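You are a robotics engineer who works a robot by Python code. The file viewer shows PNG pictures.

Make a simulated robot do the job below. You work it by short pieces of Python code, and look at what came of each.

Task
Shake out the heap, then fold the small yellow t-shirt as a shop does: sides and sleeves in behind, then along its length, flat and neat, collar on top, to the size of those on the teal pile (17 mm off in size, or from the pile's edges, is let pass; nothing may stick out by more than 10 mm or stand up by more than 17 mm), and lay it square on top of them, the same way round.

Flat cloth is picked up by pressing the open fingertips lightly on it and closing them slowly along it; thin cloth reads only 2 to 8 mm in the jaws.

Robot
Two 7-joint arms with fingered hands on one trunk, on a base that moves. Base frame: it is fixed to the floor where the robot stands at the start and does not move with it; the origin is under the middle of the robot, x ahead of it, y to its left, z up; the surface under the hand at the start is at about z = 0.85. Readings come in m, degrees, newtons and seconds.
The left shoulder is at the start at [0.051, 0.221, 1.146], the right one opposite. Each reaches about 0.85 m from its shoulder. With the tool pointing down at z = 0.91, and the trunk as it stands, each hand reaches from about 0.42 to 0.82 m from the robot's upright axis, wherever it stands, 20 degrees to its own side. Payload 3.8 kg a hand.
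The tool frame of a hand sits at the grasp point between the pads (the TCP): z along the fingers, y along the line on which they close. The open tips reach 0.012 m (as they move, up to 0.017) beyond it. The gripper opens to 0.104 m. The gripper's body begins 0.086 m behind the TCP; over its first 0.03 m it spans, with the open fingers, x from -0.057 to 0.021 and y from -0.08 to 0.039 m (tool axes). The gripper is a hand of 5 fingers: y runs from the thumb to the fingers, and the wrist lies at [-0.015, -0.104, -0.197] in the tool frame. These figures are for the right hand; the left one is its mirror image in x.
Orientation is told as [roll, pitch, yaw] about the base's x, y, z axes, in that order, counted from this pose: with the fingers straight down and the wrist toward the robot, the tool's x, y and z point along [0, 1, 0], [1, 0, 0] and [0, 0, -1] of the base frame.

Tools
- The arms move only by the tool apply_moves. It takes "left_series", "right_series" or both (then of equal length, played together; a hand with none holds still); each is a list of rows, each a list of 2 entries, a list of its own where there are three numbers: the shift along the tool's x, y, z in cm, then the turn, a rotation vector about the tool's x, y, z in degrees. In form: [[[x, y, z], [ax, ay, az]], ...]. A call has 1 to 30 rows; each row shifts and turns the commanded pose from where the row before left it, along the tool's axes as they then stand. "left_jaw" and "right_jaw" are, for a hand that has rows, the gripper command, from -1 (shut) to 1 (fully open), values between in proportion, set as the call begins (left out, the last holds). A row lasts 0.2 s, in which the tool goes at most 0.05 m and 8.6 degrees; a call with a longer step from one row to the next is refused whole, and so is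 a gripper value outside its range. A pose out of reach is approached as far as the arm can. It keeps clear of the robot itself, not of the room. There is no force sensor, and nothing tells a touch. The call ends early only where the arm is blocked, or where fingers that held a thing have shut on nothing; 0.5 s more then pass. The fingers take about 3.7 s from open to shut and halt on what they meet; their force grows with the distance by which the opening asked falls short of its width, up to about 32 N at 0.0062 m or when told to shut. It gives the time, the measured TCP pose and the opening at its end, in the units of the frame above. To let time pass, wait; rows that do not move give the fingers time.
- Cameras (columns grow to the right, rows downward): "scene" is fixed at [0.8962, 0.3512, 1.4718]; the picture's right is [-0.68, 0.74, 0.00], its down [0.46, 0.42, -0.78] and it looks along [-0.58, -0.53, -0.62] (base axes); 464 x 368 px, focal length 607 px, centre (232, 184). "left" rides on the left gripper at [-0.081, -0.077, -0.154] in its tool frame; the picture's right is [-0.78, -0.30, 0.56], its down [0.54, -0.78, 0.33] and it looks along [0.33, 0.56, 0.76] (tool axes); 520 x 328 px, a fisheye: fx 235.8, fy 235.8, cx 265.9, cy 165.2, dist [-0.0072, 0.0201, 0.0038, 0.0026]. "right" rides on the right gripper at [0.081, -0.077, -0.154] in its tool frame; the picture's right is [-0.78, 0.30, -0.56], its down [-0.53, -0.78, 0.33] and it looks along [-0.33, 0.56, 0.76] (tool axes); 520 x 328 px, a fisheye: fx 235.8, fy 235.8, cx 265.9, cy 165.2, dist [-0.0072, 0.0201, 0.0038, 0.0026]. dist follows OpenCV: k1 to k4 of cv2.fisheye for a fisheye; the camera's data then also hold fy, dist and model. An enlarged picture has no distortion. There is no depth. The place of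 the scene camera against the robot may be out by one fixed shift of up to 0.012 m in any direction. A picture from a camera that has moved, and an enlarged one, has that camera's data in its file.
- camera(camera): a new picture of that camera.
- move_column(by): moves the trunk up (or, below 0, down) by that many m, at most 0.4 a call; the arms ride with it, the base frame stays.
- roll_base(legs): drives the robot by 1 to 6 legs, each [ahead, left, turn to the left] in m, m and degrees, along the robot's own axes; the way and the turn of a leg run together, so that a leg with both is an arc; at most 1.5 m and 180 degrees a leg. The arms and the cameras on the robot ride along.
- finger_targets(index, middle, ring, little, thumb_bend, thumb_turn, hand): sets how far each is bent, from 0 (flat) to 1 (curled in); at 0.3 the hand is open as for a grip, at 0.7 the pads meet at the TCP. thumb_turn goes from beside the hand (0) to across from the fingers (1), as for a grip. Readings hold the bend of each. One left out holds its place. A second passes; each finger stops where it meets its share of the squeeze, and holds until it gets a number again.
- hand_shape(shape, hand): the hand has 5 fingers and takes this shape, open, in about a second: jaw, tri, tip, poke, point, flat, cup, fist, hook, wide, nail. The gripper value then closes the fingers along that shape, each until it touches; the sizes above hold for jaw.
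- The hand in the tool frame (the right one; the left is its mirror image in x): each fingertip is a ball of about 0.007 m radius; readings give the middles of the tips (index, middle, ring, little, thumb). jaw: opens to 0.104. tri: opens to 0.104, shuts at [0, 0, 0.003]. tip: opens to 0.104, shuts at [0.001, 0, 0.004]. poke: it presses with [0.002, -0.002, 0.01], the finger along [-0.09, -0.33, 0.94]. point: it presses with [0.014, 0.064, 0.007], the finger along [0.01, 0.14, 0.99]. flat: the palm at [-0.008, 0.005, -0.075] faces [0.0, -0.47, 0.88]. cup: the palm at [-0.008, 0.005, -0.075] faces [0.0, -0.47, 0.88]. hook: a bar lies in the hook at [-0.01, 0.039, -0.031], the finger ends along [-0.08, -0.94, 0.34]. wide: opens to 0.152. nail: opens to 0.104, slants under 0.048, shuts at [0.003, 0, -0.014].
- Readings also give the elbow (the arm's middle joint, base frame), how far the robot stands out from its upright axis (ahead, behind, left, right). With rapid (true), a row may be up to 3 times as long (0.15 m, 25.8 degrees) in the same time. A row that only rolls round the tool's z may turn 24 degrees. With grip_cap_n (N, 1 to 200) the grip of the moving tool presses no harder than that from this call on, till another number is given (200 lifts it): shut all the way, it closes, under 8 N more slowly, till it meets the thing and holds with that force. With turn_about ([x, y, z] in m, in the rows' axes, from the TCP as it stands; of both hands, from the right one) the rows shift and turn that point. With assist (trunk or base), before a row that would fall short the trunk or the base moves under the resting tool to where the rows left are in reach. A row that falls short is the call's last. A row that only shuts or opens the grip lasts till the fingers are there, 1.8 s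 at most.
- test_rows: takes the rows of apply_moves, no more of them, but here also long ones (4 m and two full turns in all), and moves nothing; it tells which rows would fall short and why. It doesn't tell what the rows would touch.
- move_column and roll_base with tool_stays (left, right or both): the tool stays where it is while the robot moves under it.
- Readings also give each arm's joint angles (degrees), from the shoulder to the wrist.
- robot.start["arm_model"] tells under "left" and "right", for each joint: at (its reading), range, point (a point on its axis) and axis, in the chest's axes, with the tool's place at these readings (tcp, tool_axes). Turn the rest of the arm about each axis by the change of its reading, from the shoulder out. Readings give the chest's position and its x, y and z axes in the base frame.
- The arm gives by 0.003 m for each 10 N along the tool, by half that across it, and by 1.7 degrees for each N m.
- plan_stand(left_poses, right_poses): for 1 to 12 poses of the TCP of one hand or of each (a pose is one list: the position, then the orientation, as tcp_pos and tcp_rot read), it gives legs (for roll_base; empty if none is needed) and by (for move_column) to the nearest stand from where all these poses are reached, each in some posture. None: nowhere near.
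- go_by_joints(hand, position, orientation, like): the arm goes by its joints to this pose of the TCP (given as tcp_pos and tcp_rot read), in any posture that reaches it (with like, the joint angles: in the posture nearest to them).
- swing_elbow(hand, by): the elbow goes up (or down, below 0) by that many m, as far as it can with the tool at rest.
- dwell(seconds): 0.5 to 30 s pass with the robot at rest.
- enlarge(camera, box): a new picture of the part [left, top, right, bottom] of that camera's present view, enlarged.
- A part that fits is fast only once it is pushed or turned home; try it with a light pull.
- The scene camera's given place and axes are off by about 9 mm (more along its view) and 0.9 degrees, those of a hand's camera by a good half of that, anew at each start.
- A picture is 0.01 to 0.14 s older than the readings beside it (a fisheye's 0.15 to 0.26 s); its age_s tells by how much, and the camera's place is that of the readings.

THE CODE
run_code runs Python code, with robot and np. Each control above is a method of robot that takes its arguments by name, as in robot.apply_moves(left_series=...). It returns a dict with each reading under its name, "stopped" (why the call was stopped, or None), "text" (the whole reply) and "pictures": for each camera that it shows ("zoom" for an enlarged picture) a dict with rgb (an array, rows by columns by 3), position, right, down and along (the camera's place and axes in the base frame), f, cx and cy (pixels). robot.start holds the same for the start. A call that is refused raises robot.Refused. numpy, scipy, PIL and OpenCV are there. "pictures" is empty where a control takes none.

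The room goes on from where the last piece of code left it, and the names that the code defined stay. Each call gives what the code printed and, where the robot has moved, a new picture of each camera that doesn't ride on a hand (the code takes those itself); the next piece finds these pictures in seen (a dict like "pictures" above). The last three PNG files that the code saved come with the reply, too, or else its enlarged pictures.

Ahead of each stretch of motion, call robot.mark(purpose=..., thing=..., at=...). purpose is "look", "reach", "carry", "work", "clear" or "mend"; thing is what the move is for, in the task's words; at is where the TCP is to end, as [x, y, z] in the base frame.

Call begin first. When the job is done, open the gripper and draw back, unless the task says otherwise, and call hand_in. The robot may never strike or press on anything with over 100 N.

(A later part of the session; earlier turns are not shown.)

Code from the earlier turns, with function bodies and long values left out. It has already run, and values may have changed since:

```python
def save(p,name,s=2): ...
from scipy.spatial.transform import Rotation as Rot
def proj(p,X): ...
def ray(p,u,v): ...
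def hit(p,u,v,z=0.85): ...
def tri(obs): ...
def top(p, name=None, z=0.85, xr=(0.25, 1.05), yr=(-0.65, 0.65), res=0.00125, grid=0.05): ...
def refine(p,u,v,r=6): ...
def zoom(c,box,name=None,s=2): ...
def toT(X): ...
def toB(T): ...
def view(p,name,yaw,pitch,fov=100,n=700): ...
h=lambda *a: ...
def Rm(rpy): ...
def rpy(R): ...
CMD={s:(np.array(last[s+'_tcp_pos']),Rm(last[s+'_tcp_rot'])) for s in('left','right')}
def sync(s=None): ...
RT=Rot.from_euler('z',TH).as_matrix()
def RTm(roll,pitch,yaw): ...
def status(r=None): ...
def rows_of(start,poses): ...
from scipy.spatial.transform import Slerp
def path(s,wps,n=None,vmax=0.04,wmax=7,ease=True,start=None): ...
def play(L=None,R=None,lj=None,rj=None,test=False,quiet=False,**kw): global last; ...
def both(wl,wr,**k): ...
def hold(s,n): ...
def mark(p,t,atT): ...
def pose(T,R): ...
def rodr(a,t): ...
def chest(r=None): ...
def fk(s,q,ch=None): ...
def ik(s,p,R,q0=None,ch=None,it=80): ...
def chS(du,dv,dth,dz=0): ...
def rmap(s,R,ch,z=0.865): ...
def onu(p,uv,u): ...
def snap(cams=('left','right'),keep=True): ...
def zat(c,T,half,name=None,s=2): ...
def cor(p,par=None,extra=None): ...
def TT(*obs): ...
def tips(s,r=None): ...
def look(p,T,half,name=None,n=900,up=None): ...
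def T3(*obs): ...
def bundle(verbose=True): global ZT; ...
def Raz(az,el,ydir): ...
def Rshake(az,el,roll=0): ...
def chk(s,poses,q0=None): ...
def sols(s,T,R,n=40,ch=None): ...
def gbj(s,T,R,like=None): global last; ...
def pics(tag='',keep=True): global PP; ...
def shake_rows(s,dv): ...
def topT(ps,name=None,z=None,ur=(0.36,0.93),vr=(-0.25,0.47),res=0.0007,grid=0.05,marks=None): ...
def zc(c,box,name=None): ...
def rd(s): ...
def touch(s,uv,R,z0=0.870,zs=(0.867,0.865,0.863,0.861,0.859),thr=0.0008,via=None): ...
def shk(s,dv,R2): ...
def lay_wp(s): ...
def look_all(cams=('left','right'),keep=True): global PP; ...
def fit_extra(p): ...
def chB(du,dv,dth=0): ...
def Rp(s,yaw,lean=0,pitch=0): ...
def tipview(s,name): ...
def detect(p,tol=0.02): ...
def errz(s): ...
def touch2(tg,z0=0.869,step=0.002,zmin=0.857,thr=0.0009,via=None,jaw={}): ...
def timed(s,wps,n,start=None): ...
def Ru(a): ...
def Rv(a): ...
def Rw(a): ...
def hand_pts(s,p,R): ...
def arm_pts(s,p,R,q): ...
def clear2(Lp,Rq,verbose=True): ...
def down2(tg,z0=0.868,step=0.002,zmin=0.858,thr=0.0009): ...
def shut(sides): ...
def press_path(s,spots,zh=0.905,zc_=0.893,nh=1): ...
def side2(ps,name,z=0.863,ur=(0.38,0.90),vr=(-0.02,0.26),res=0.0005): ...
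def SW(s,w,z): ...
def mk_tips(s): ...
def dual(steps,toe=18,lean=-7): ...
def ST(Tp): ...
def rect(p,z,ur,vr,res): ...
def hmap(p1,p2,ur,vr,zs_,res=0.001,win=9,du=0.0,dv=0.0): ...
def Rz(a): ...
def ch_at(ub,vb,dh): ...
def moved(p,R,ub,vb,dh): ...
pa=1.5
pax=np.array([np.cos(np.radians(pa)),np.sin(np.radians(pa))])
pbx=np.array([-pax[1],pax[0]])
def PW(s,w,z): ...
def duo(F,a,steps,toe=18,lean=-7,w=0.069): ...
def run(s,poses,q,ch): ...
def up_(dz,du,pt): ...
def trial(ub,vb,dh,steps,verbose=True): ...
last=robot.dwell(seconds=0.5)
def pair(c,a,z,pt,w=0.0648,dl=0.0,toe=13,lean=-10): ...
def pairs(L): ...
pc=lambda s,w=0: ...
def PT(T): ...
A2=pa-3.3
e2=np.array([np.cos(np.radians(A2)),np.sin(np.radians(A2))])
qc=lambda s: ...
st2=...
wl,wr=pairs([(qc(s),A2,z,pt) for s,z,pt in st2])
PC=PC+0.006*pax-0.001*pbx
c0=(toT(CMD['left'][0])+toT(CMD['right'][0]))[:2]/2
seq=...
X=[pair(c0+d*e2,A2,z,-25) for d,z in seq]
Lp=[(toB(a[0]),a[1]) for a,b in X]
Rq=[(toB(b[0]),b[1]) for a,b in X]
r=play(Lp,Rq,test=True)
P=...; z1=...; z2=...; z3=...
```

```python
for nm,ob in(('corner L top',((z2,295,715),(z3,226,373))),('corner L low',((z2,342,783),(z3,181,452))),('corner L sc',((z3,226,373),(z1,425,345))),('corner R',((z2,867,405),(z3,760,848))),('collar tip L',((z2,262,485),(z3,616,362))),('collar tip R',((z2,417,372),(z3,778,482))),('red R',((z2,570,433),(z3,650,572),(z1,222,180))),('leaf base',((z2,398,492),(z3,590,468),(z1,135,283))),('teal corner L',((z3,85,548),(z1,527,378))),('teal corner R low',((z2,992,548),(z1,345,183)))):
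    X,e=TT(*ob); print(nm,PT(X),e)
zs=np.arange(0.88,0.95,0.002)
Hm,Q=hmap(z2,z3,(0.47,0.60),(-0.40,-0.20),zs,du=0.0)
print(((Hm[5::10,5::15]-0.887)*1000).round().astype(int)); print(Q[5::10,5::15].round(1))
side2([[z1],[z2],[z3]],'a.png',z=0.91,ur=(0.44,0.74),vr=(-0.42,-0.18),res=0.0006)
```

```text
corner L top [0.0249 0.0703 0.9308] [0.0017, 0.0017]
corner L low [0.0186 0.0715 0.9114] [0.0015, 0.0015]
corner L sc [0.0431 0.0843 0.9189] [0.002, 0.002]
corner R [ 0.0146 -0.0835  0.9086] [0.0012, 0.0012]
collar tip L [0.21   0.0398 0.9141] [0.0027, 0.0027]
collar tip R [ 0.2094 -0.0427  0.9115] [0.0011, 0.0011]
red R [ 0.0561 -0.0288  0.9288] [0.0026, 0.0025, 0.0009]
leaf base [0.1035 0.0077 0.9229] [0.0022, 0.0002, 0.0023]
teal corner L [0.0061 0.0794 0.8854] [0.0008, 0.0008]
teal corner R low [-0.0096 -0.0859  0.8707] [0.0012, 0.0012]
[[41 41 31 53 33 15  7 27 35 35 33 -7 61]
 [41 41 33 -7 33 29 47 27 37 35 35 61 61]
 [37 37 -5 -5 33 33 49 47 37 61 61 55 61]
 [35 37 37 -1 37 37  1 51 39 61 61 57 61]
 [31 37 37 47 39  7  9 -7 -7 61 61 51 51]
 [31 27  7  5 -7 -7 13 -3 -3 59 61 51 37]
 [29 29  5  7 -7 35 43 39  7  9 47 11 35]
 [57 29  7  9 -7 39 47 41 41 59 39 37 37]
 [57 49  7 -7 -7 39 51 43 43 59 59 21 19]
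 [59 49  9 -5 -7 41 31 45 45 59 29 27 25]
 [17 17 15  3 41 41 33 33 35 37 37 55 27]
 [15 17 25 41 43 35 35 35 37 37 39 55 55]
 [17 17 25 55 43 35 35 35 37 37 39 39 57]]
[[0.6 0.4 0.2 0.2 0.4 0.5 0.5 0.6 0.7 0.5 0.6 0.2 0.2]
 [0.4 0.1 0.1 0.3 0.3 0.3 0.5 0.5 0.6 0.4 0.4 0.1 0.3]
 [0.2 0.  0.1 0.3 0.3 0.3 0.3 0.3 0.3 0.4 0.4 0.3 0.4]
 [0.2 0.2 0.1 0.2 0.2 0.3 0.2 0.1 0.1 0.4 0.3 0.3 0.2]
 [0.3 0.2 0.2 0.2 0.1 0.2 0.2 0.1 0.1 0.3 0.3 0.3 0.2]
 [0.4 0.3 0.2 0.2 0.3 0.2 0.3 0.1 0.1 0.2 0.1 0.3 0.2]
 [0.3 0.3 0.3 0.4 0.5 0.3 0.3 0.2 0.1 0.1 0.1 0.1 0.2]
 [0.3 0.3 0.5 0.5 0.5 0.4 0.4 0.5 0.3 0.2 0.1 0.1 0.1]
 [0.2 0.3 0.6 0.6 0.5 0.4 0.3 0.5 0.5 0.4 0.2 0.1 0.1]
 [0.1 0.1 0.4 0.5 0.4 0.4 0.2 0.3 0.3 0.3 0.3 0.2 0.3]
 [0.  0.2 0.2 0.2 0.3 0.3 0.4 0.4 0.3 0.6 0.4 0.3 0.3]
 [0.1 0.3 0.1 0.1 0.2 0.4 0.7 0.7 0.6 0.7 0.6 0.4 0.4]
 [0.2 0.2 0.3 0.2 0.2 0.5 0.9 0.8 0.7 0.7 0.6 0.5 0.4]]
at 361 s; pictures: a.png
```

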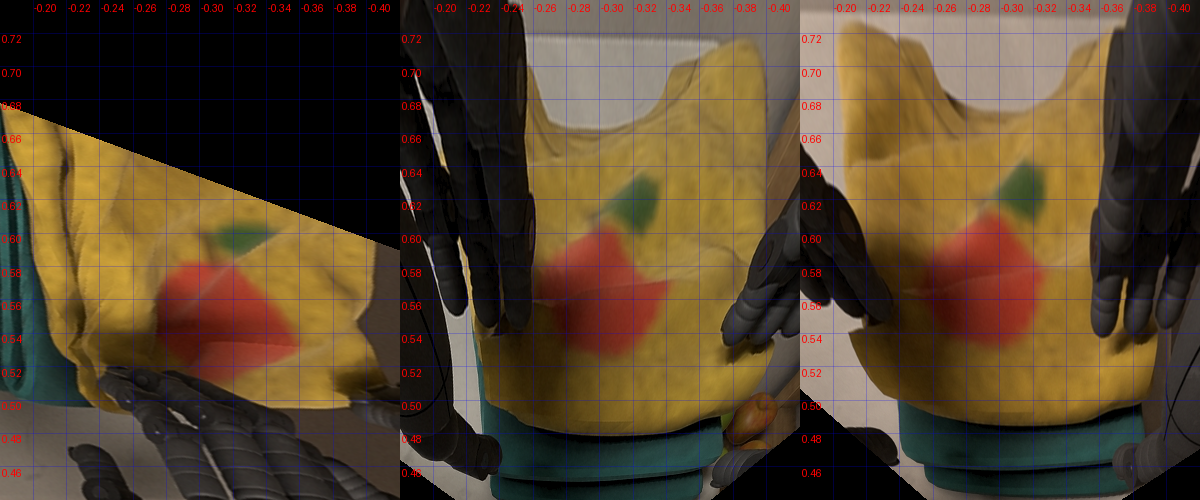

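```python
PALM={'left':np.array([0.008,0.005,-0.075]),'right':np.array([-0.008,0.005,-0.075])}
def palm_pose(s,T,yaw,pitch=-28.1,lean=0):
    R=Rp(s,yaw,0,pitch)
    if lean:
        f=R@np.array([0,0.883,0.47]); R=Rot.from_rotvec(np.radians(lean)*f).as_matrix()@R
    return (toT(toB(T)-R@PALM[s]),R)
R_=Rp('left',-88,0,-28.1); print('normal',np.round(RT.T@R_@np.array([0,-0.47,0.88]),3),'fingers',np.round(RT.T@R_@np.array([0,0.88,0.47]),3))
for yaw in (-88,-70,-50):
  for s_ in (0.03,0.10,0.17):
    T_,R_=palm_pose('left',PW(s_,0.03,0.90),yaw)
    Pq=path('left',[([0.5,-0.23,0.98],None),([T_[0],T_[1],0.95],R_),(T_,R_)])
    q=np.array(last['left_joint angles']); wst=0
    for p,R in Pq: q,e=ik('left',p,R,q); wst=max(wst,e)
    print(yaw,s_,np.round(T_,3),round(wst,4),np.round(q),'elb',np.round(toT(fk('left',q)[2][3]),2),'wrist',np.round(toT(toB(T_)+R_@np.array([0.015,-0.104,-0.197])),3),'cam',np.round(toT(toB(T_)+R_@np.array([-0.081,-0.077,-0.154])),3))
```

```text
normal [-0.     0.    -0.998] fingers [ 0.035 -0.997 -0.   ]
-88 0.03 [ 0.506 -0.304  0.831] 0.0002 [  99.   -3. -128.   66.   59.   13.   45.] elb [0.42 0.14 1.13] wrist [ 0.515 -0.119  0.956] cam [ 0.42  -0.167  0.931]
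-88 0.1 [ 0.576 -0.302  0.831] 0.0002 [  97.  -13. -144.   42.   52.   30.   66.] elb [0.4  0.11 1.12] wrist [ 0.585 -0.117  0.956] cam [ 0.49  -0.165  0.931]
-88 0.17 [ 0.646 -0.301  0.831] 0.0252 [  88.  -16. -142.   17.   34.   39.   82.] elb [0.39 0.09 1.07] wrist [ 0.655 -0.116  0.956] cam [ 0.56  -0.163  0.931]
-70 0.03 [ 0.516 -0.305  0.831] 0.0002 [  80.    6. -100.   75.   19.  -18.   63.] elb [0.42 0.19 1.05] wrist [ 0.467 -0.126  0.956] cam [ 0.392 -0.201  0.931]
-70 0.1 [ 0.586 -0.303  0.831] 0.0002 [  87.    0. -108.   58.   47.   -4.   44.] elb [0.42 0.16 1.08] wrist [ 0.537 -0.124  0.956] cam [ 0.462 -0.199  0.931]
-70 0.17 [ 0.656 -0.301  0.831] 0.0002 [ 75. -13. -73.  22. 117. -23. -63.] elb [0.38 0.1  1.04] wrist [ 0.607 -0.123  0.956] cam [ 0.532 -0.197  0.931]
-50 0.03 [ 0.527 -0.302  0.831] 0.0 [  81.    1. -102.   78.    5.  -42.   86.] elb [0.41 0.16 1.05] wrist [ 0.42  -0.151  0.956] cam [ 0.375 -0.246  0.931]
-50 0.1 [ 0.597 -0.3    0.831] 0.0001 [ 80.  -0. -99.  64.  10. -30.  78.] elb [0.41 0.16 1.05] wrist [ 0.49  -0.149  0.956] cam [ 0.445 -0.245  0.931]
-50 0.17 [ 0.667 -0.298  0.831] 0.0001 [ 81.  -7. -98.  41.  26. -16.  62.] elb [0.4  0.12 1.06] wrist [ 0.56  -0.147  0.956] cam [ 0.515 -0.243  0.931]
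at 361 s; pictures: none, as the robot has not moved
```

```python
wl,wr=pairs([(pc(0.004,-0.002),A2,0.955,-20),(pc(0.012,-0.002),pa-1,0.985,-10),(pc(0.02,-0.002),pa,0.99,-7,0.067)])
Lp,Rq=both(wl,wr,vmax=0.018,wmax=4); print(len(Lp))
o=clear2(Lp,Rq)
mark('reach','the fold of the yellow t-shirt, to press it flat',PW(0.02,0,0.99))
play(Lp,Rq,lj=-1,rj=-1)
P=snap(('left','right','scene'),keep=False); PH10=P
z1=zc('scene',[0,80,160,235],'a.png'); z2=zat('left',PW(0.1,0,0.91),0.16,'b.png'); z3=zat('right',PW(0.1,0,0.91),0.16,'c.png')
print(rd('left'),rd('right'))
```

```text
7
min gap (np.float64(0.026), 11, 11, 5, np.float64(0.0), np.float64(0.0), np.float64(-0.47)) worst ik 0.0 0.0 r elbow min v -0.47 q [ 92.   1. -81.  90.  40. -89.  90.] [ 82.  77. -68. 100. 103. -54.  -8.]
left T [ 0.5028 -0.2387  0.9903] rotT [-10.   -6.9 -11.5] err [ 0.5 -0.3  0.3] w 0.0 q [92.2, 0.8, -80.9, 90.0, 40.0, -89.0, 90.3] elb [0.43 0.16 1.12]
right T [ 0.5063 -0.3727  0.9904] rotT [10.1 -7.1 14.6] err [ 0.5 -0.4  0.4] w 0.0 q [86.4, 77.0, -73.0, 99.5, 104.1, -53.2, -8.2] elb [ 0.07 -0.47  1.14]
t 363.5 stopped None
z 0.9900 err [ 0.5 -0.3  0.3] rot [ 0.1 -0.  -0. ] tipsz [ 4.1  4.  -0.1  2.2] tipsy [ 3.7  3.6  4.6 -6. ] z 0.9900 err [ 0.5 -0.4  0.4] rot [-0.1  0.1 -0.1] tipsz [4.5 3.4 1.7 2.9] tipsy [ 5.1  4.4  3.4 -4. ]
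at 364 s; pictures: scene, a.png, b.png, c.png
```

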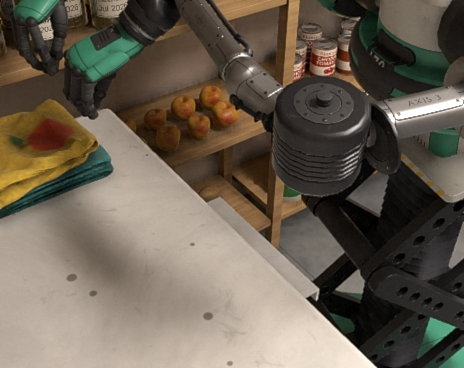

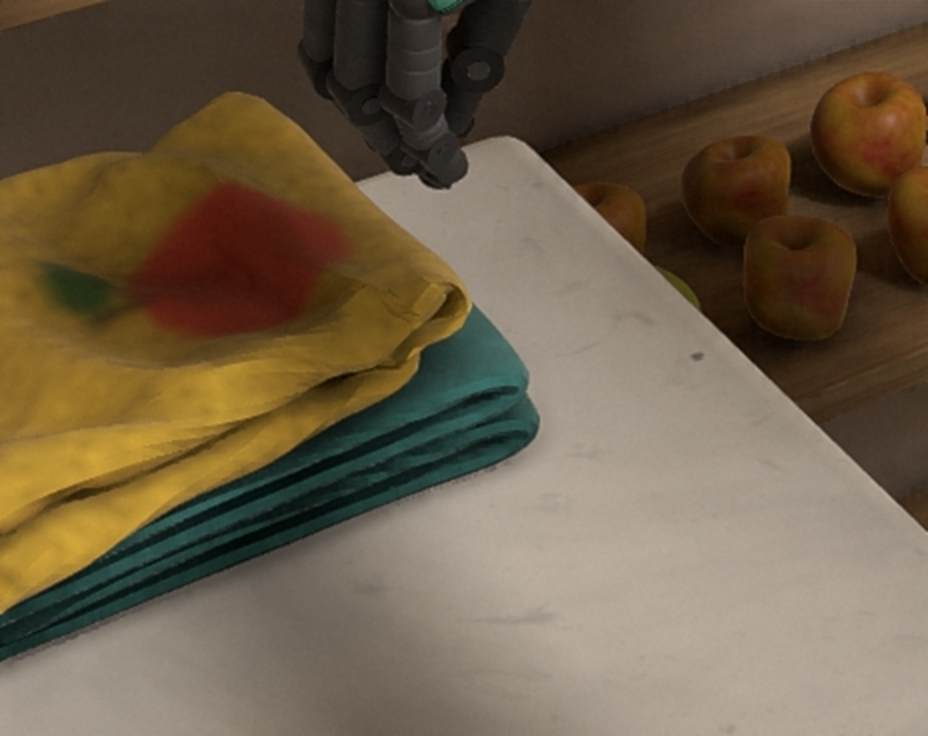

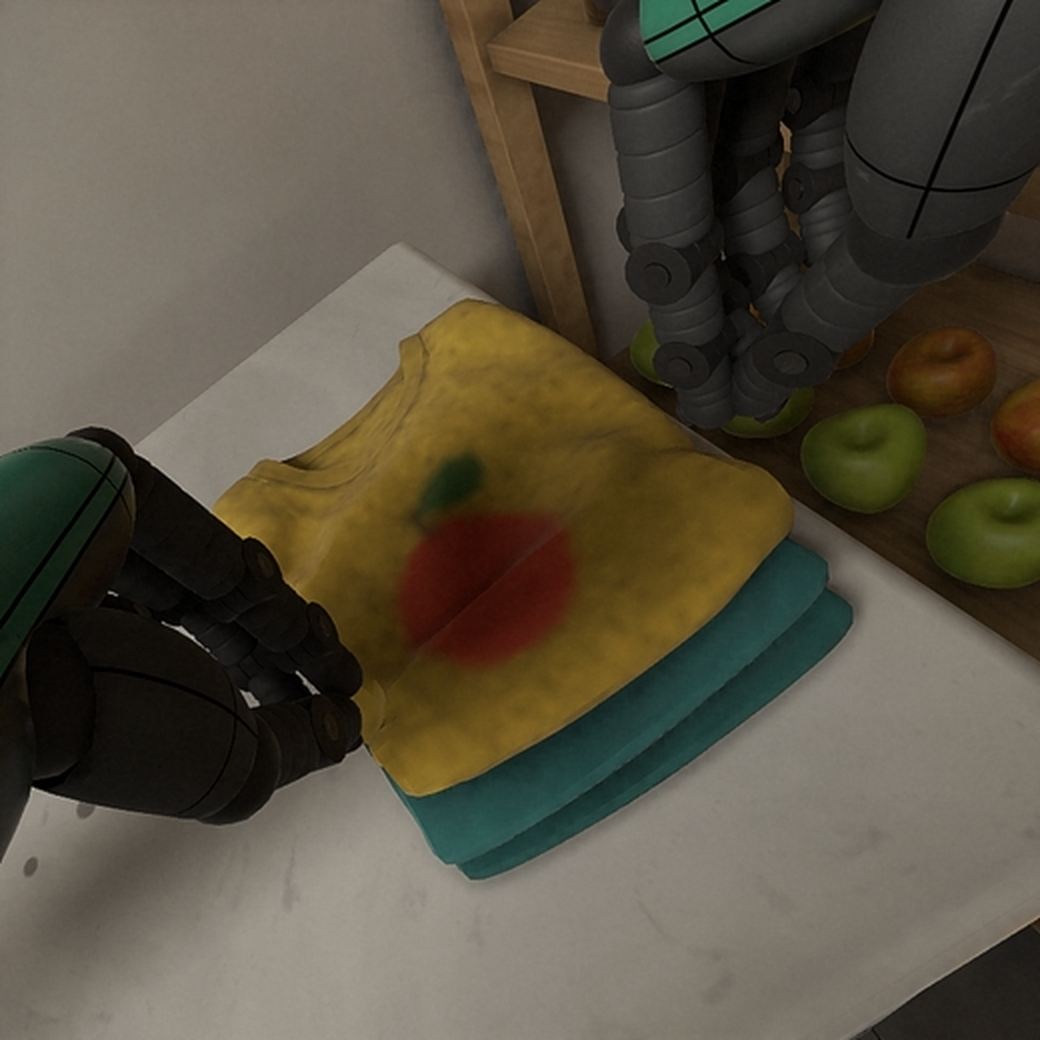

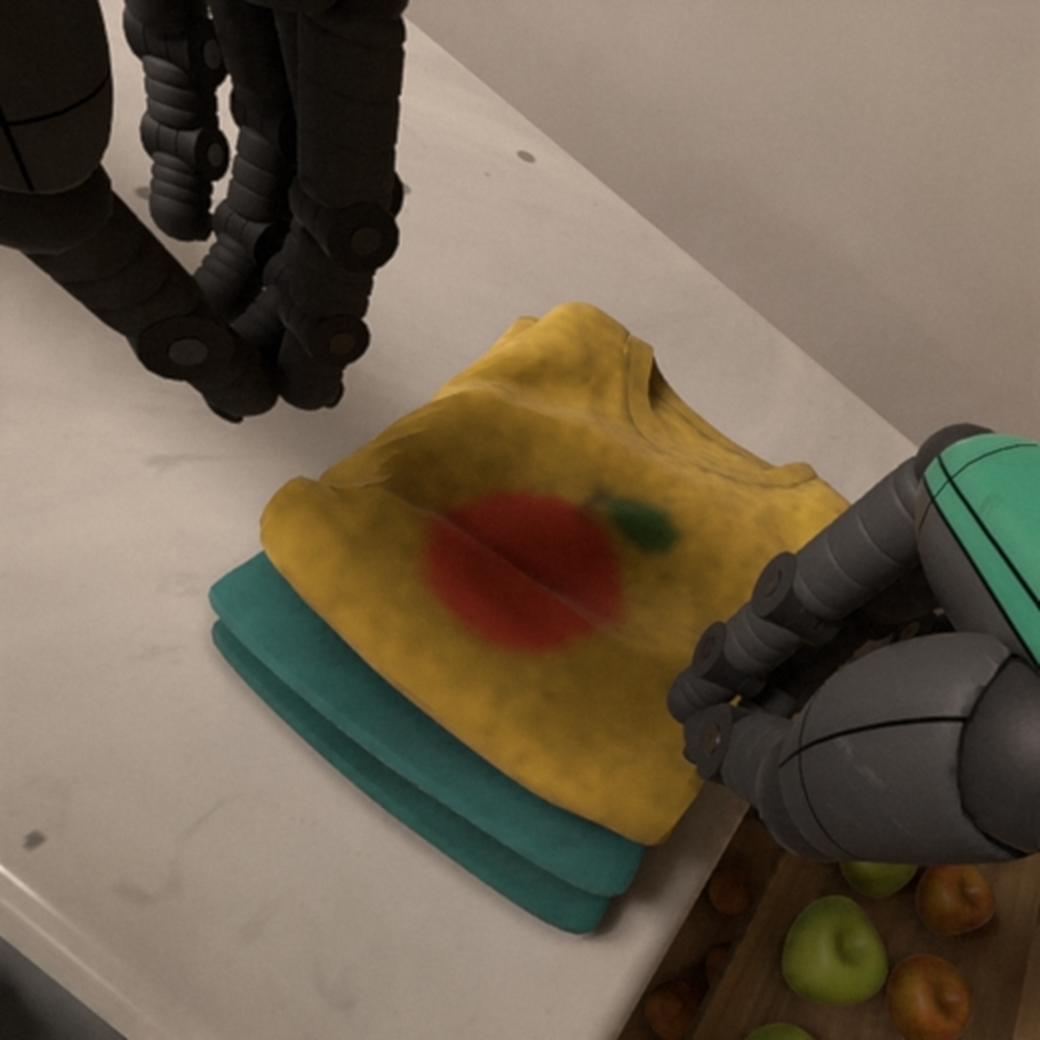

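```python
def pmap(p1,p2,sr=(0.0,0.21),du=0.0,dv=0.0,zs=np.arange(0.885,0.95,0.001),win=7,thr=0.45):
    ur=(0.47,0.72); vr=(-0.41,-0.19)
    Hm,Q=hmap(p1,p2,ur,vr,zs,win=win,du=du,dv=dv)
    ws=np.arange(0.075,-0.081,-0.015)
    print('  s\\w '+' '.join('%4d'%round(w*1000) for w in ws))
    for s in np.arange(sr[1],sr[0]-1e-6,-0.015):
        row=[]
        for w in ws:
            u,v,_=PW(s,w,0); i=int((ur[1]-u)/0.001); j=int((vr[1]-v)/0.001)
            row.append('%4d'%round((Hm[i,j]-0.888)*1000) if Q[i,j]>thr else '   .')
        print('%5d '%round(s*1000)+' '.join(row))
    return Hm,Q
def bestshift(p1,p2,rng_=np.arange(-0.006,0.0061,0.001),axis='u'):
    out=[]
    for d in rng_:
        Hm,Q=hmap(p1,p2,(0.52,0.66),(-0.36,-0.25),np.arange(0.895,0.94,0.0015),win=7,**({'du':d} if axis=='u' else {'dv':d})); out.append((round(float(Q.mean()),3),round(d,4)))
    return max(out)
b=bestshift(z2,z3); print(b); _=pmap(z2,z3,du=b[1])
b=bestshift(z1,z2); print(b); _=pmap(z1,z2,du=b[1])
for nm,ob in(('corner L top',((z3,300,477),(z1,452,288))),('corner L apex',((z2,415,797),(z3,261,520),(z1,470,305))),('corner R apex',((z2,795,515),(z3,657,843),(z1,255,97))),('collar tip L',((z2,265,459),(z3,654,345))),('collar tip R',((z2,399,343),(z3,806,462))),('leaf base',((z2,415,522),(z3,595,493),(z1,135,285)))):
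    X,e=TT(*ob); print(nm,PT(X),e)
side2([[z1],[z2],[z3]],'a.png',z=0.915,ur=(0.44,0.74),vr=(-0.42,-0.18),res=0.0006)
```

```text
(0.876, np.float64(0.006))
  s\w   75   60   45   30   15    0  -15  -30  -45  -60  -75
  210    .   31   23   21   17   10   19   24   25   26   47
  195    .   42   25   23   20   15   19   26   27   29   52
  180    .    .   28   24   21   22   44   29   29   31   58
  165   53   53   29   25   24   27   30   32   33    3    2
  150   56   57   29   29   29   32   33   35   36    .    .
  135    .    .    .   35   36   35   35   37   38    .    .
  120    .    .    .   38   33   34   36   35   35    .    .
  105    .    .    .   32   33   34   34   32   32    .    .
   90    .    .    .   32   34   35   32   29   30    .   40
   75    .    .    .   31   25   18   26   30   34    .    .
   60    .    .   31   35   37   29   32   38   40    .    .
   45    .    .   42   41   47   42   37   40   38    .    .
   30    .    .   45   41   42   37   35   35   34   -3   -3
   15    .   32   39   38   38   37   35   33   28   -3   -3
    0    6   -3   39   40   40   44   47   61   19    5    .
(0.417, np.float64(-0.001))
  s\w   75   60   45   30   15    0  -15  -30  -45  -60  -75
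  210    .    .    .    .    .    .    .    .    .    .    .
  195    .    .    .    .    .    .    .    .    .    .    .
  180    .    .    .    .    .    .    .    .    .    .    .
  165    .    .    .   12    .    .    .    .    .    .    .
  150   15   16    .    .    .    .    .    .    .    .    .
  135    .   15    .    .    .    .    .    .    .    .    .
  120    .    9    .    .   28   28   28    .    .    .    .
  105    .    .    .    .   28   29   27   26    .    .    .
   90    .   12    .    .    .   28   25   25   27   32   29
   75    5    .    .    .   26   28    .   30   35    .    .
   60   21   21    2    .   27   28    .   37   37    .    .
   45    .    .    .    .   29   30   30    .    .   30   33
   30    .    .   38    .    .   30    .    .    .    .    .
   15    .    .    .    .   38    .    .    .   19   23   25
    0    .    .    .    .   38    4   32    .   19   22    .
corner L top [0.0314 0.0751 0.9308] [0.0059, 0.0059]
corner L apex [0.0192 0.0721 0.9173] [0.0045, 0.0049, 0.001]
corner R apex [ 0.0166 -0.0859  0.9171] [0.0039, 0.0015, 0.0028]
collar tip L [0.2147 0.0422 0.9187] [0.0031, 0.0031]
collar tip R [ 0.232  -0.0527  0.9085] [0.0025, 0.0025]
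leaf base [0.1063 0.008  0.9265] [0.002, 0.0038, 0.0019]
at 364 s; pictures: a.png
```

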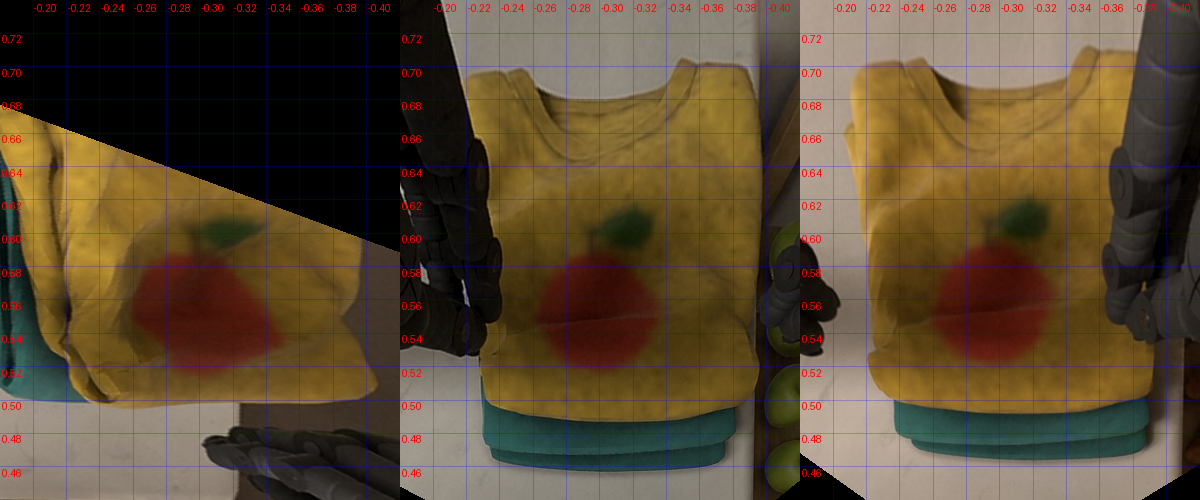

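```python
RL=Rp('left',pa-19,-9,-5); RR=Rp('right',pa+19,-9,-5)
wl=[(PW(0.029,0.05,0.95),RL),(PW(0.021,0.05,0.918),RL),(PW(0.021,0.05,0.9075),RL)]
wr=[(PW(0.027,-0.061,0.95),RR),(PW(0.019,-0.061,0.918),RR),(PW(0.019,-0.061,0.9075),RR)]
Lp,Rq=both(wl,wr,vmax=0.014,wmax=4); print(len(Lp))
o=clear2(Lp,Rq)
if min(x[0] for x in o)>0.012:
    mark('work','the fold of the yellow t-shirt, pressed flat',PW(0.02,0,0.908))
    play(Lp+[Lp[-1]],Rq+[Rq[-1]])
    z1=zc('scene',[0,80,160,235],'a.png'); z2=zat('left',PW(0.06,0,0.9),0.13,'b.png'); z3=zat('right',PW(0.06,0,0.9),0.13,'c.png')
    print(rd('left'),rd('right'))
```

```text
9
min gap (np.float64(0.016), 11, 11, 2, np.float64(0.0), np.float64(0.0), np.float64(-0.47)) worst ik 0.0 0.0 r elbow min v -0.47 q [ 86.   0. -87.  85.  37. -78.  87.] [ 79.  74. -77.  97. 106. -47. -19.]
left T [ 0.5035 -0.2538  0.9103] rotT [ -9.2  -5.2 -17.7] err [-0.2 -0.5  2.8] w 0.0 q [85.7, 0.1, -86.5, 85.0, 36.5, -78.1, 86.8] elb [0.42 0.16 1.09]
right T [ 0.5055 -0.3643  0.911 ] rotT [ 8.7 -5.3 20.3] err [0.9 0.  3.5] w 0.0 q [78.3, 74.1, -75.3, 96.7, 104.9, -47.3, -18.3] elb [ 0.08 -0.47  1.12]
t 365.7 stopped None
z 0.9075 err [-0.2 -0.5  2.8] rot [-0.2 -0.2  0.2] tipsz [ 2.7  3.6  0.1 -0.3] tipsy [ 0.9  1.1 -0.7  2.4] z 0.9075 err [0.9 0.  3.5] rot [-0.3 -0.3  0.2] tipsz [2.6 2.3 1.3 0.3] tipsy [ 0.2  4.2 -0.9  3.2]
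at 367 s; pictures: scene, a.png, b.png, c.png
```

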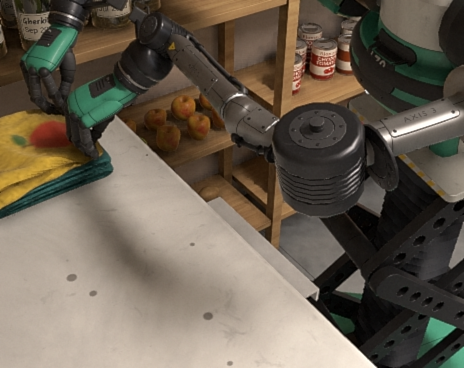

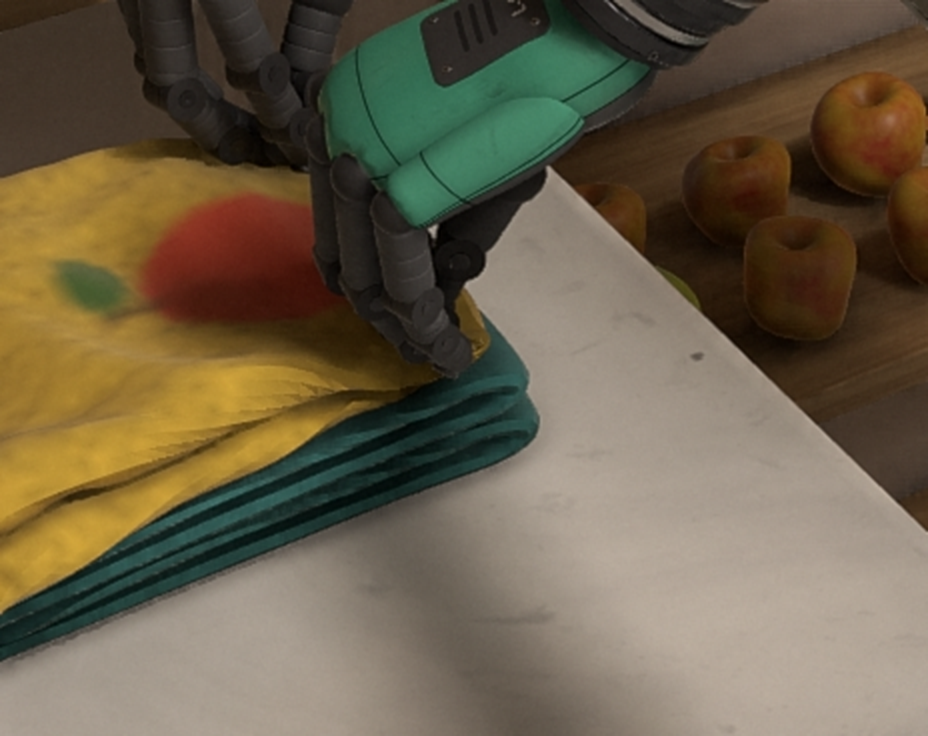

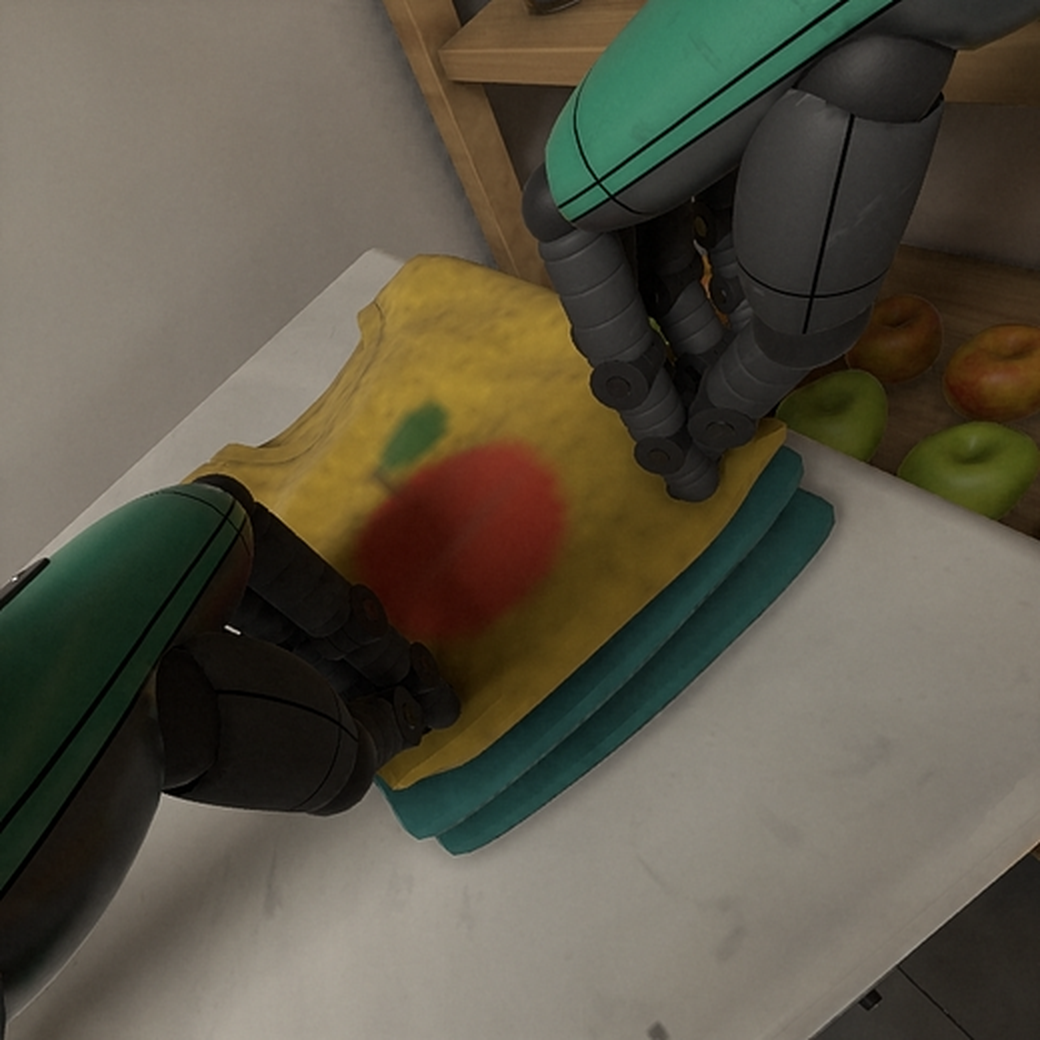

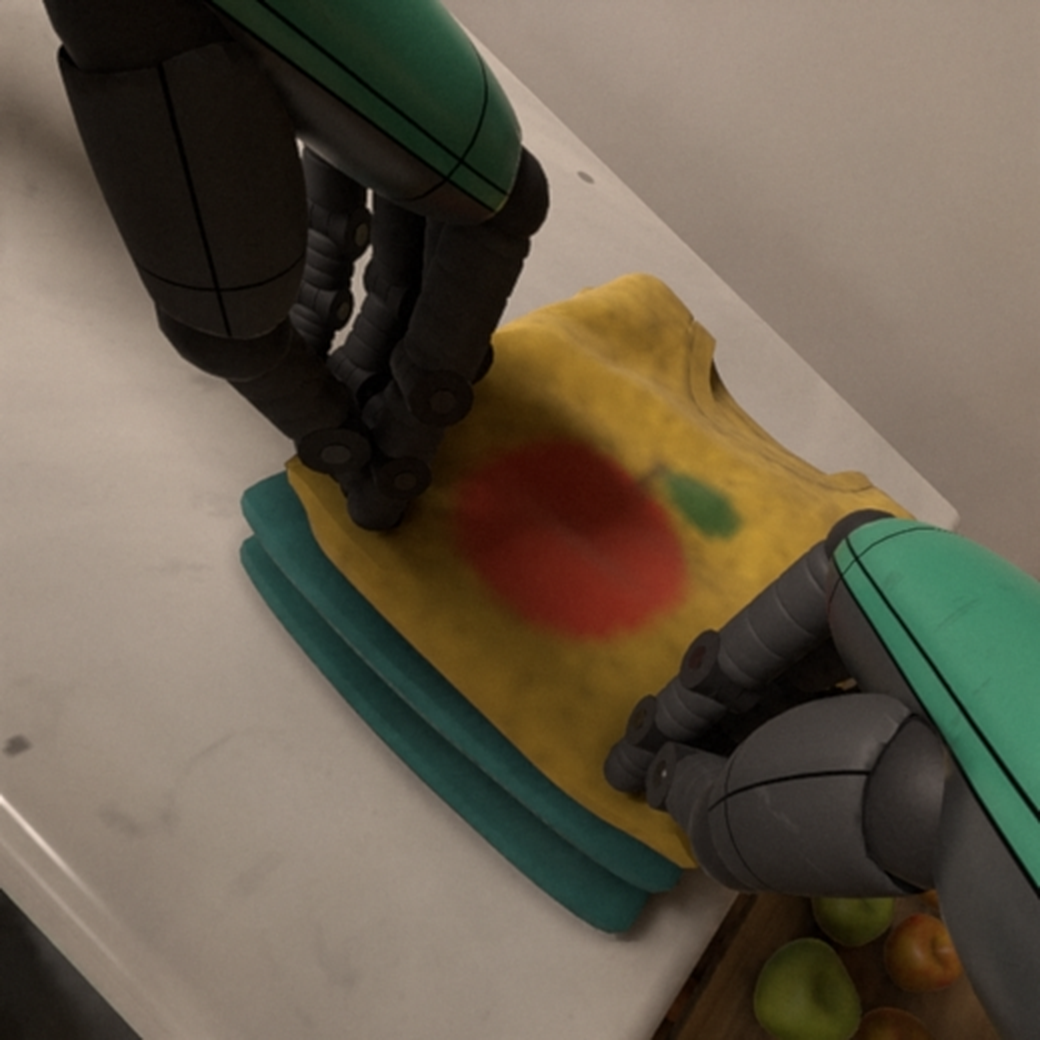

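```python
wl=[(PW(0.021,0.05,0.93),RL),(PW(0.02,0.05,0.975),RL)]
wr=[(PW(0.019,-0.061,0.93),RR),(PW(0.018,-0.061,0.975),RR)]
Lp,Rq=both(wl,wr,vmax=0.022,wmax=4); print(len(Lp))
mark('work','the fold of the yellow t-shirt, pressed flat',PW(0.02,0,0.975))
play(Lp,Rq)
z1=zc('scene',[0,80,160,235],'a.png'); z2=zat('left',PW(0.08,0,0.91),0.14,'b.png'); z3=zat('right',PW(0.08,0,0.91),0.14,'c.png')
b=bestshift(z2,z3,np.arange(0,0.0091,0.001)); print(b); _=pmap(z2,z3,du=b[1])
```

```text
5
left T [ 0.5027 -0.2536  0.9757] rotT [ -9.   -5.  -17.7] err [ 0.  -0.3  0.7] w 0.0 q [91.0, -0.4, -81.2, 86.0, 42.0, -83.4, 83.5] elb [0.42 0.15 1.12]
right T [ 0.5046 -0.3649  0.9751] rotT [ 8.9 -5.1 20.3] err [ 1.  -0.5  0.1] w 0.0 q [83.3, 74.6, -70.9, 97.7, 105.0, -55.9, -14.2] elb [ 0.08 -0.47  1.13]
t 368.6 stopped None
(0.622, np.float64(0.007))
  s\w   75   60   45   30   15    0  -15  -30  -45  -60  -75
  210    .    .    .   21   20   25   24   26    .    .    .
  195    .    .    .   24   23   19   29   29   29    5    .
  180   39    .    .   27   24   24   29   32   32   12    .
  165   42    .    .    .   27   29   33   35    .    .    .
  150   46    .   53    .   32   34   36   38    .    .    .
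  135    .    .    .    .   38   38   39   38   37   36   51
  120    .    .    .    .    .   35   37   33    .    .   55
  105    .    .    .   29   34   35   35   32   23    .    .
   90    .    .    .    .   35   35   33   32    .    .    .
   75    .    .    .    .   12   12   33   32    .    .    .
   60    .    .    .    .   32   28   30   37    .    .    .
   45    .    .    .    .   38   38   36   37    .    .    .
   30    .    .    .   35   40   48   36   37    .    .   -3
   15    .   30   37   37   36   36   33   33   31    2   32
    0   11   33   40   47   46   46   46   46   47    .    .
at 369 s; pictures: scene, a.png, b.png, c.png
```

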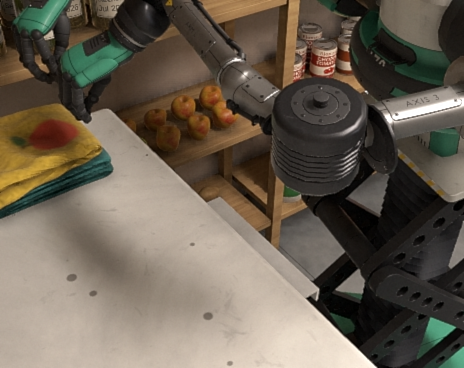

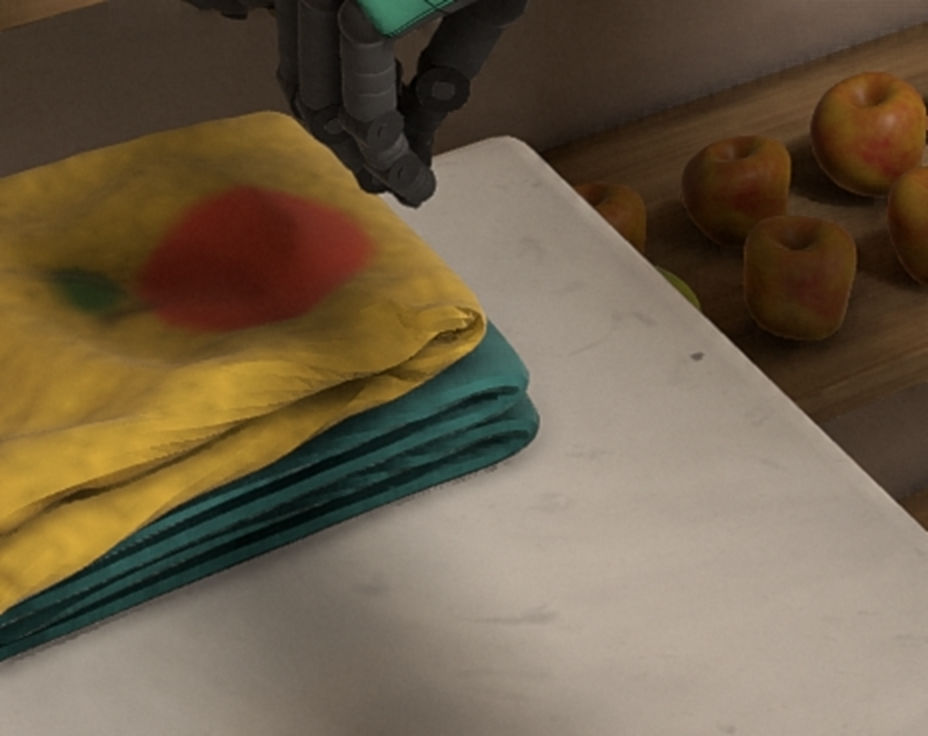

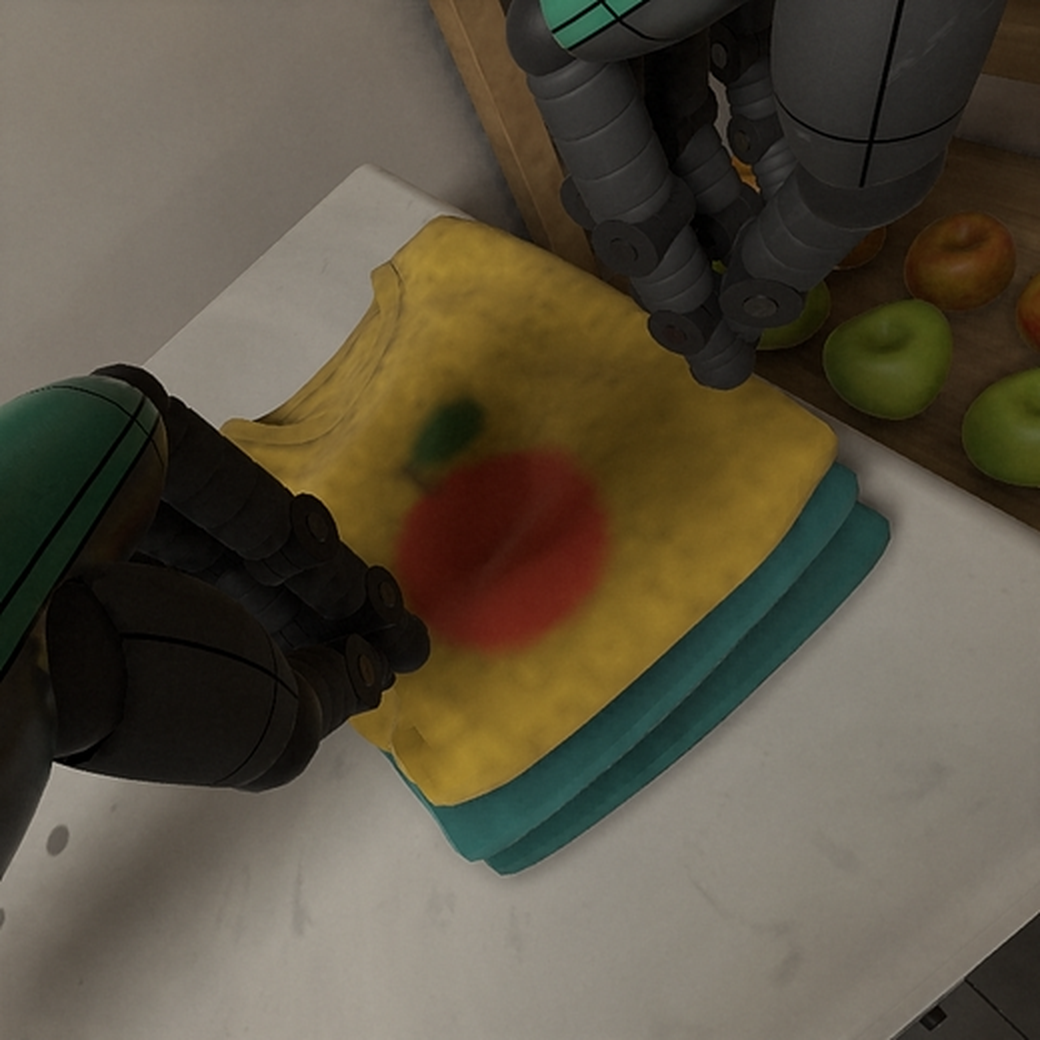

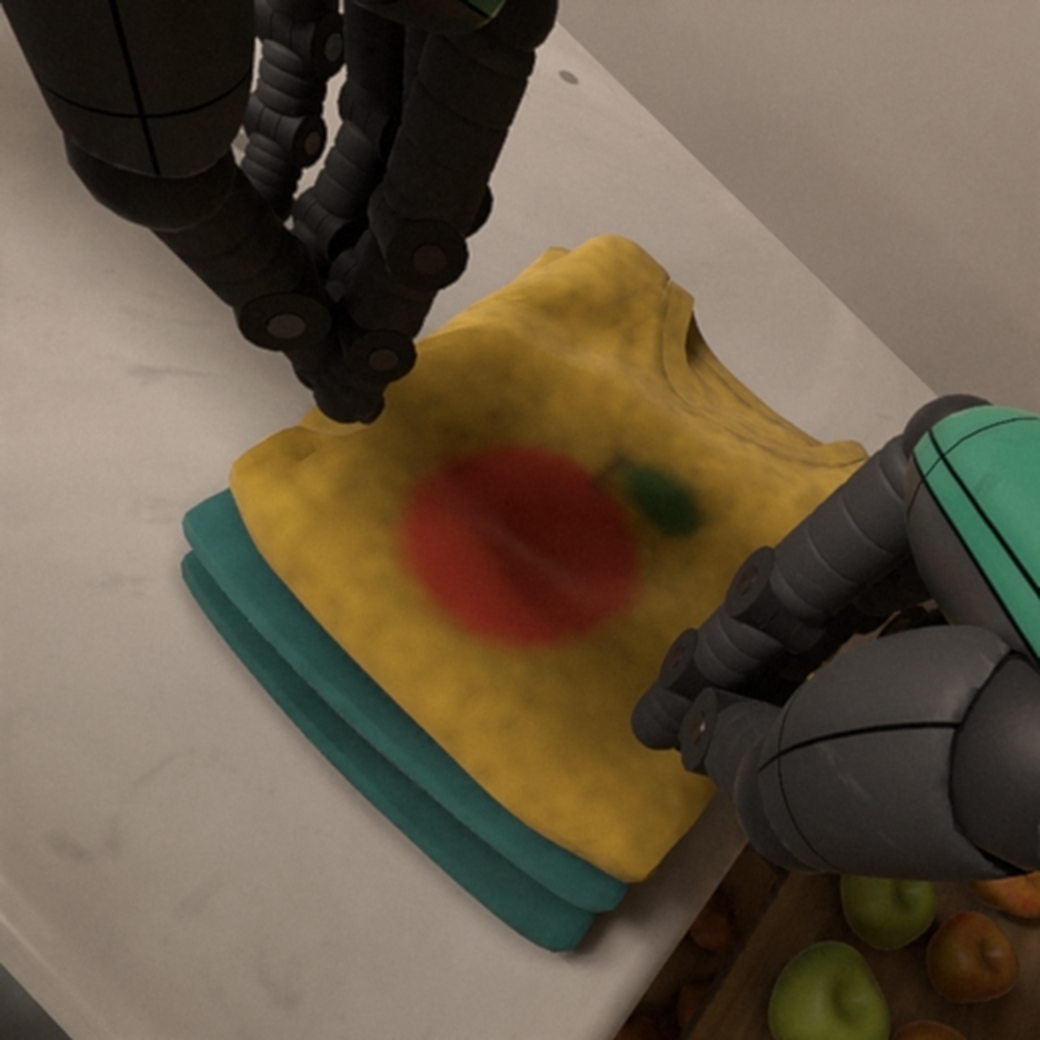

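```python
def presses(LS,RS,zh=0.947,st=None,nh=1):
    """each item: (s,w,z,R) or ('hover',T,R); both hands keep step"""
    cur=dict(st or CMD); out={'left':[],'right':[]}
    for a,b in zip(LS,RS):
        W_={}
        for s,x in(('left',a),('right',b)):
            if x is None: W_[s]=None
            elif x[0]=='hover': W_[s]=[(x[1],x[2])]
            else: W_[s]=[(PW(x[0],x[1],zh),x[3]),(PW(x[0],x[1],0.928),x[3]),(PW(x[0],x[1],x[2]+0.005),x[3]),(PW(x[0],x[1],x[2]),x[3])]
        n=max(len(path(s,W_[s],vmax=0.026,wmax=8,start=cur[s])) for s in W_ if W_[s])
        for s,x in(('left',a),('right',b)):
            if x is None: seg=[cur[s]]*(n+nh+2)
            elif x[0]=='hover': seg=path(s,W_[s],n=n+nh+2,start=cur[s])
            else:
                seg=path(s,W_[s],n=n,vmax=0.026,wmax=8,start=cur[s]); seg+=[seg[-1]]*nh
                seg+=[(toB(PW(x[0],x[1],x[2]+0.014)),x[3]),(toB(PW(x[0],x[1],zh-0.003)),x[3])]
            out[s]+=seg; cur[s]=seg[-1]
    return out['left'],out['right']
RL2=Rp('left',-68,-6,-5); RR2=Rp('right',pa+8,-8,-5)
LS=[(0.155,0.069,0.906,RL2),(0.107,0.066,0.906,RL2),(0.06,0.063,0.9065,RL2)]
RS=[(0.013,0.017,0.9075,RR2),(0.013,-0.022,0.9075,RR2),(0.068,-0.06,0.907,RR2)]
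Lp,Rq=presses(LS,RS); print(len(Lp))
o=clear2(Lp,Rq); print([float(x[0]) for x in o])
r=play(Lp,Rq,test=True)
```

```text
32
min gap (np.float64(0.015), 11, 11, 0, np.float64(0.0), np.float64(0.0), np.float64(-0.47)) worst ik 0.0 0.0 r elbow min v -0.47 q [ 85.   9. -76.  75.  72. -56.  12.] [ 83.  67. -75.  94.  91. -50.   2.]
[0.015, 0.018, 0.032, 0.05, 0.062, 0.071, 0.081, 0.082, 0.08, 0.08, 0.08, 0.08, 0.08, 0.08, 0.066, 0.049, 0.042, 0.042, 0.042, 0.042, 0.042, 0.042, 0.042, 0.026, 0.033, 0.05, 0.053, 0.052, 0.052, 0.052, 0.052, 0.052]
every row is in reach
left fingertips at the last pose, as now bent (base frame): [[0.481, -0.339, 0.941], [0.501, -0.335, 0.94], [0.517, -0.333, 0.942], [0.533, -0.331, 0.952], [0.491, -0.336, 0.945]]
right fingertips at the last pose, as now bent (base frame): [[0.478, -0.45, 0.943], [0.484, -0.47, 0.94], [0.481, -0.485, 0.94], [0.482, -0.502, 0.951], [0.481, -0.46, 0.946]]
at 369 s; pictures: scene
```

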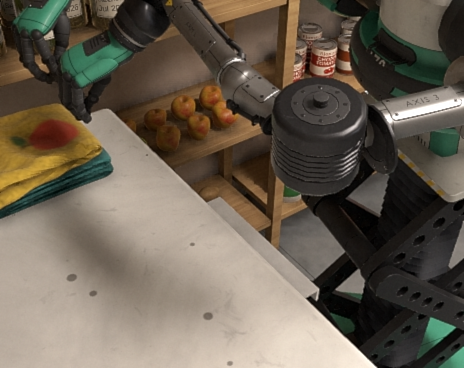

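```python
def do_presses(LS,RS,zh=0.947,first_lift=False):
    lift={'left':first_lift,'right':first_lift}
    for a,b in zip(LS,RS):
        W_={}
        for s,x in(('left',a),('right',b)):
            T0=toT(CMD[s][0]); pre=[([T0[0],T0[1],zh-0.006],None)] if T0[2]<0.92 else []
            if x is None: W_[s]=pre or None
            elif x[0]=='hover': W_[s]=pre+[(x[1],x[2])]
            else:
                mid=(T0+np.array(PW(x[0],x[1],0)))/2
                W_[s]=pre+([([mid[0],mid[1],zh+0.003],None)] if pre else [])+[(PW(x[0],x[1],zh-0.006),x[3]),(PW(x[0],x[1],x[2]+0.005),x[3]),(PW(x[0],x[1],x[2]),x[3])]
                if pre:
                    Rm_=Slerp([0,1],Rot.from_matrix([CMD[s][1],x[3]]))(0.5).as_matrix(); W_[s][1]=(W_[s][1][0],Rm_)
        n=max(len(path(s,W_[s],vmax=0.024,wmax=7)) for s in W_ if W_[s])
        Lp=path('left',W_['left'],n=n,vmax=0.024,wmax=7) if W_['left'] else None
        Rq=path('right',W_['right'],n=n,vmax=0.024,wmax=7) if W_['right'] else None
        o=clear2(Lp or hold('left',1),Rq or hold('right',1),verbose=False)
        g=min(x[0] for x in o); ikw=max(max(x[4],x[5]) for x in o); ev=min(x[6] for x in o)
        if g<0.012 or ikw>0.002 or ev<-0.485: print('not run',g,ikw,ev); return False
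        x=b if (b is not None and b[0]!='hover') else a
        mark('work','the yellow t-shirt, pressed flat on the pile',PW(x[0],x[1],x[2]) if x is not None and x[0]!='hover' else toT(Lp[-1][0] if Lp else Rq[-1][0]))
        r=play(Lp,Rq,quiet=True)
        print(n,'| L',rd('left')[:34],'| R',rd('right')[:34])
        if r['stopped']: return False
        if max(np.linalg.norm(np.array(last[s+'_tcp_pos'])-CMD[s][0]) for s in('left','right'))>0.008: print('hard'); return False
    return True
ok=do_presses(LS,RS)
z1=zc('scene',[0,80,160,235],'a.png'); z2=zat('left',PW(0.1,0,0.9),0.13,'b.png'); z3=zat('right',PW(0.12,0,0.9),0.13,'c.png')
```

```text
12 | L z 0.9060 err [1.4 0.9 6. ] rot [-0 | R z 0.9075 err [0.3 1.2 1.7] rot [-0
8 | L z 0.9060 err [ 1.3 -0.8  6.1] rot  | R z 0.9075 err [0.9 0.5 2.6] rot [-0
8 | L z 0.9065 err [1.3 0.6 5. ] rot [-0 | R z 0.9070 err [1.9 1.  5.4] rot [-0
at 377 s; pictures: scene, a.png, b.png, c.png
```

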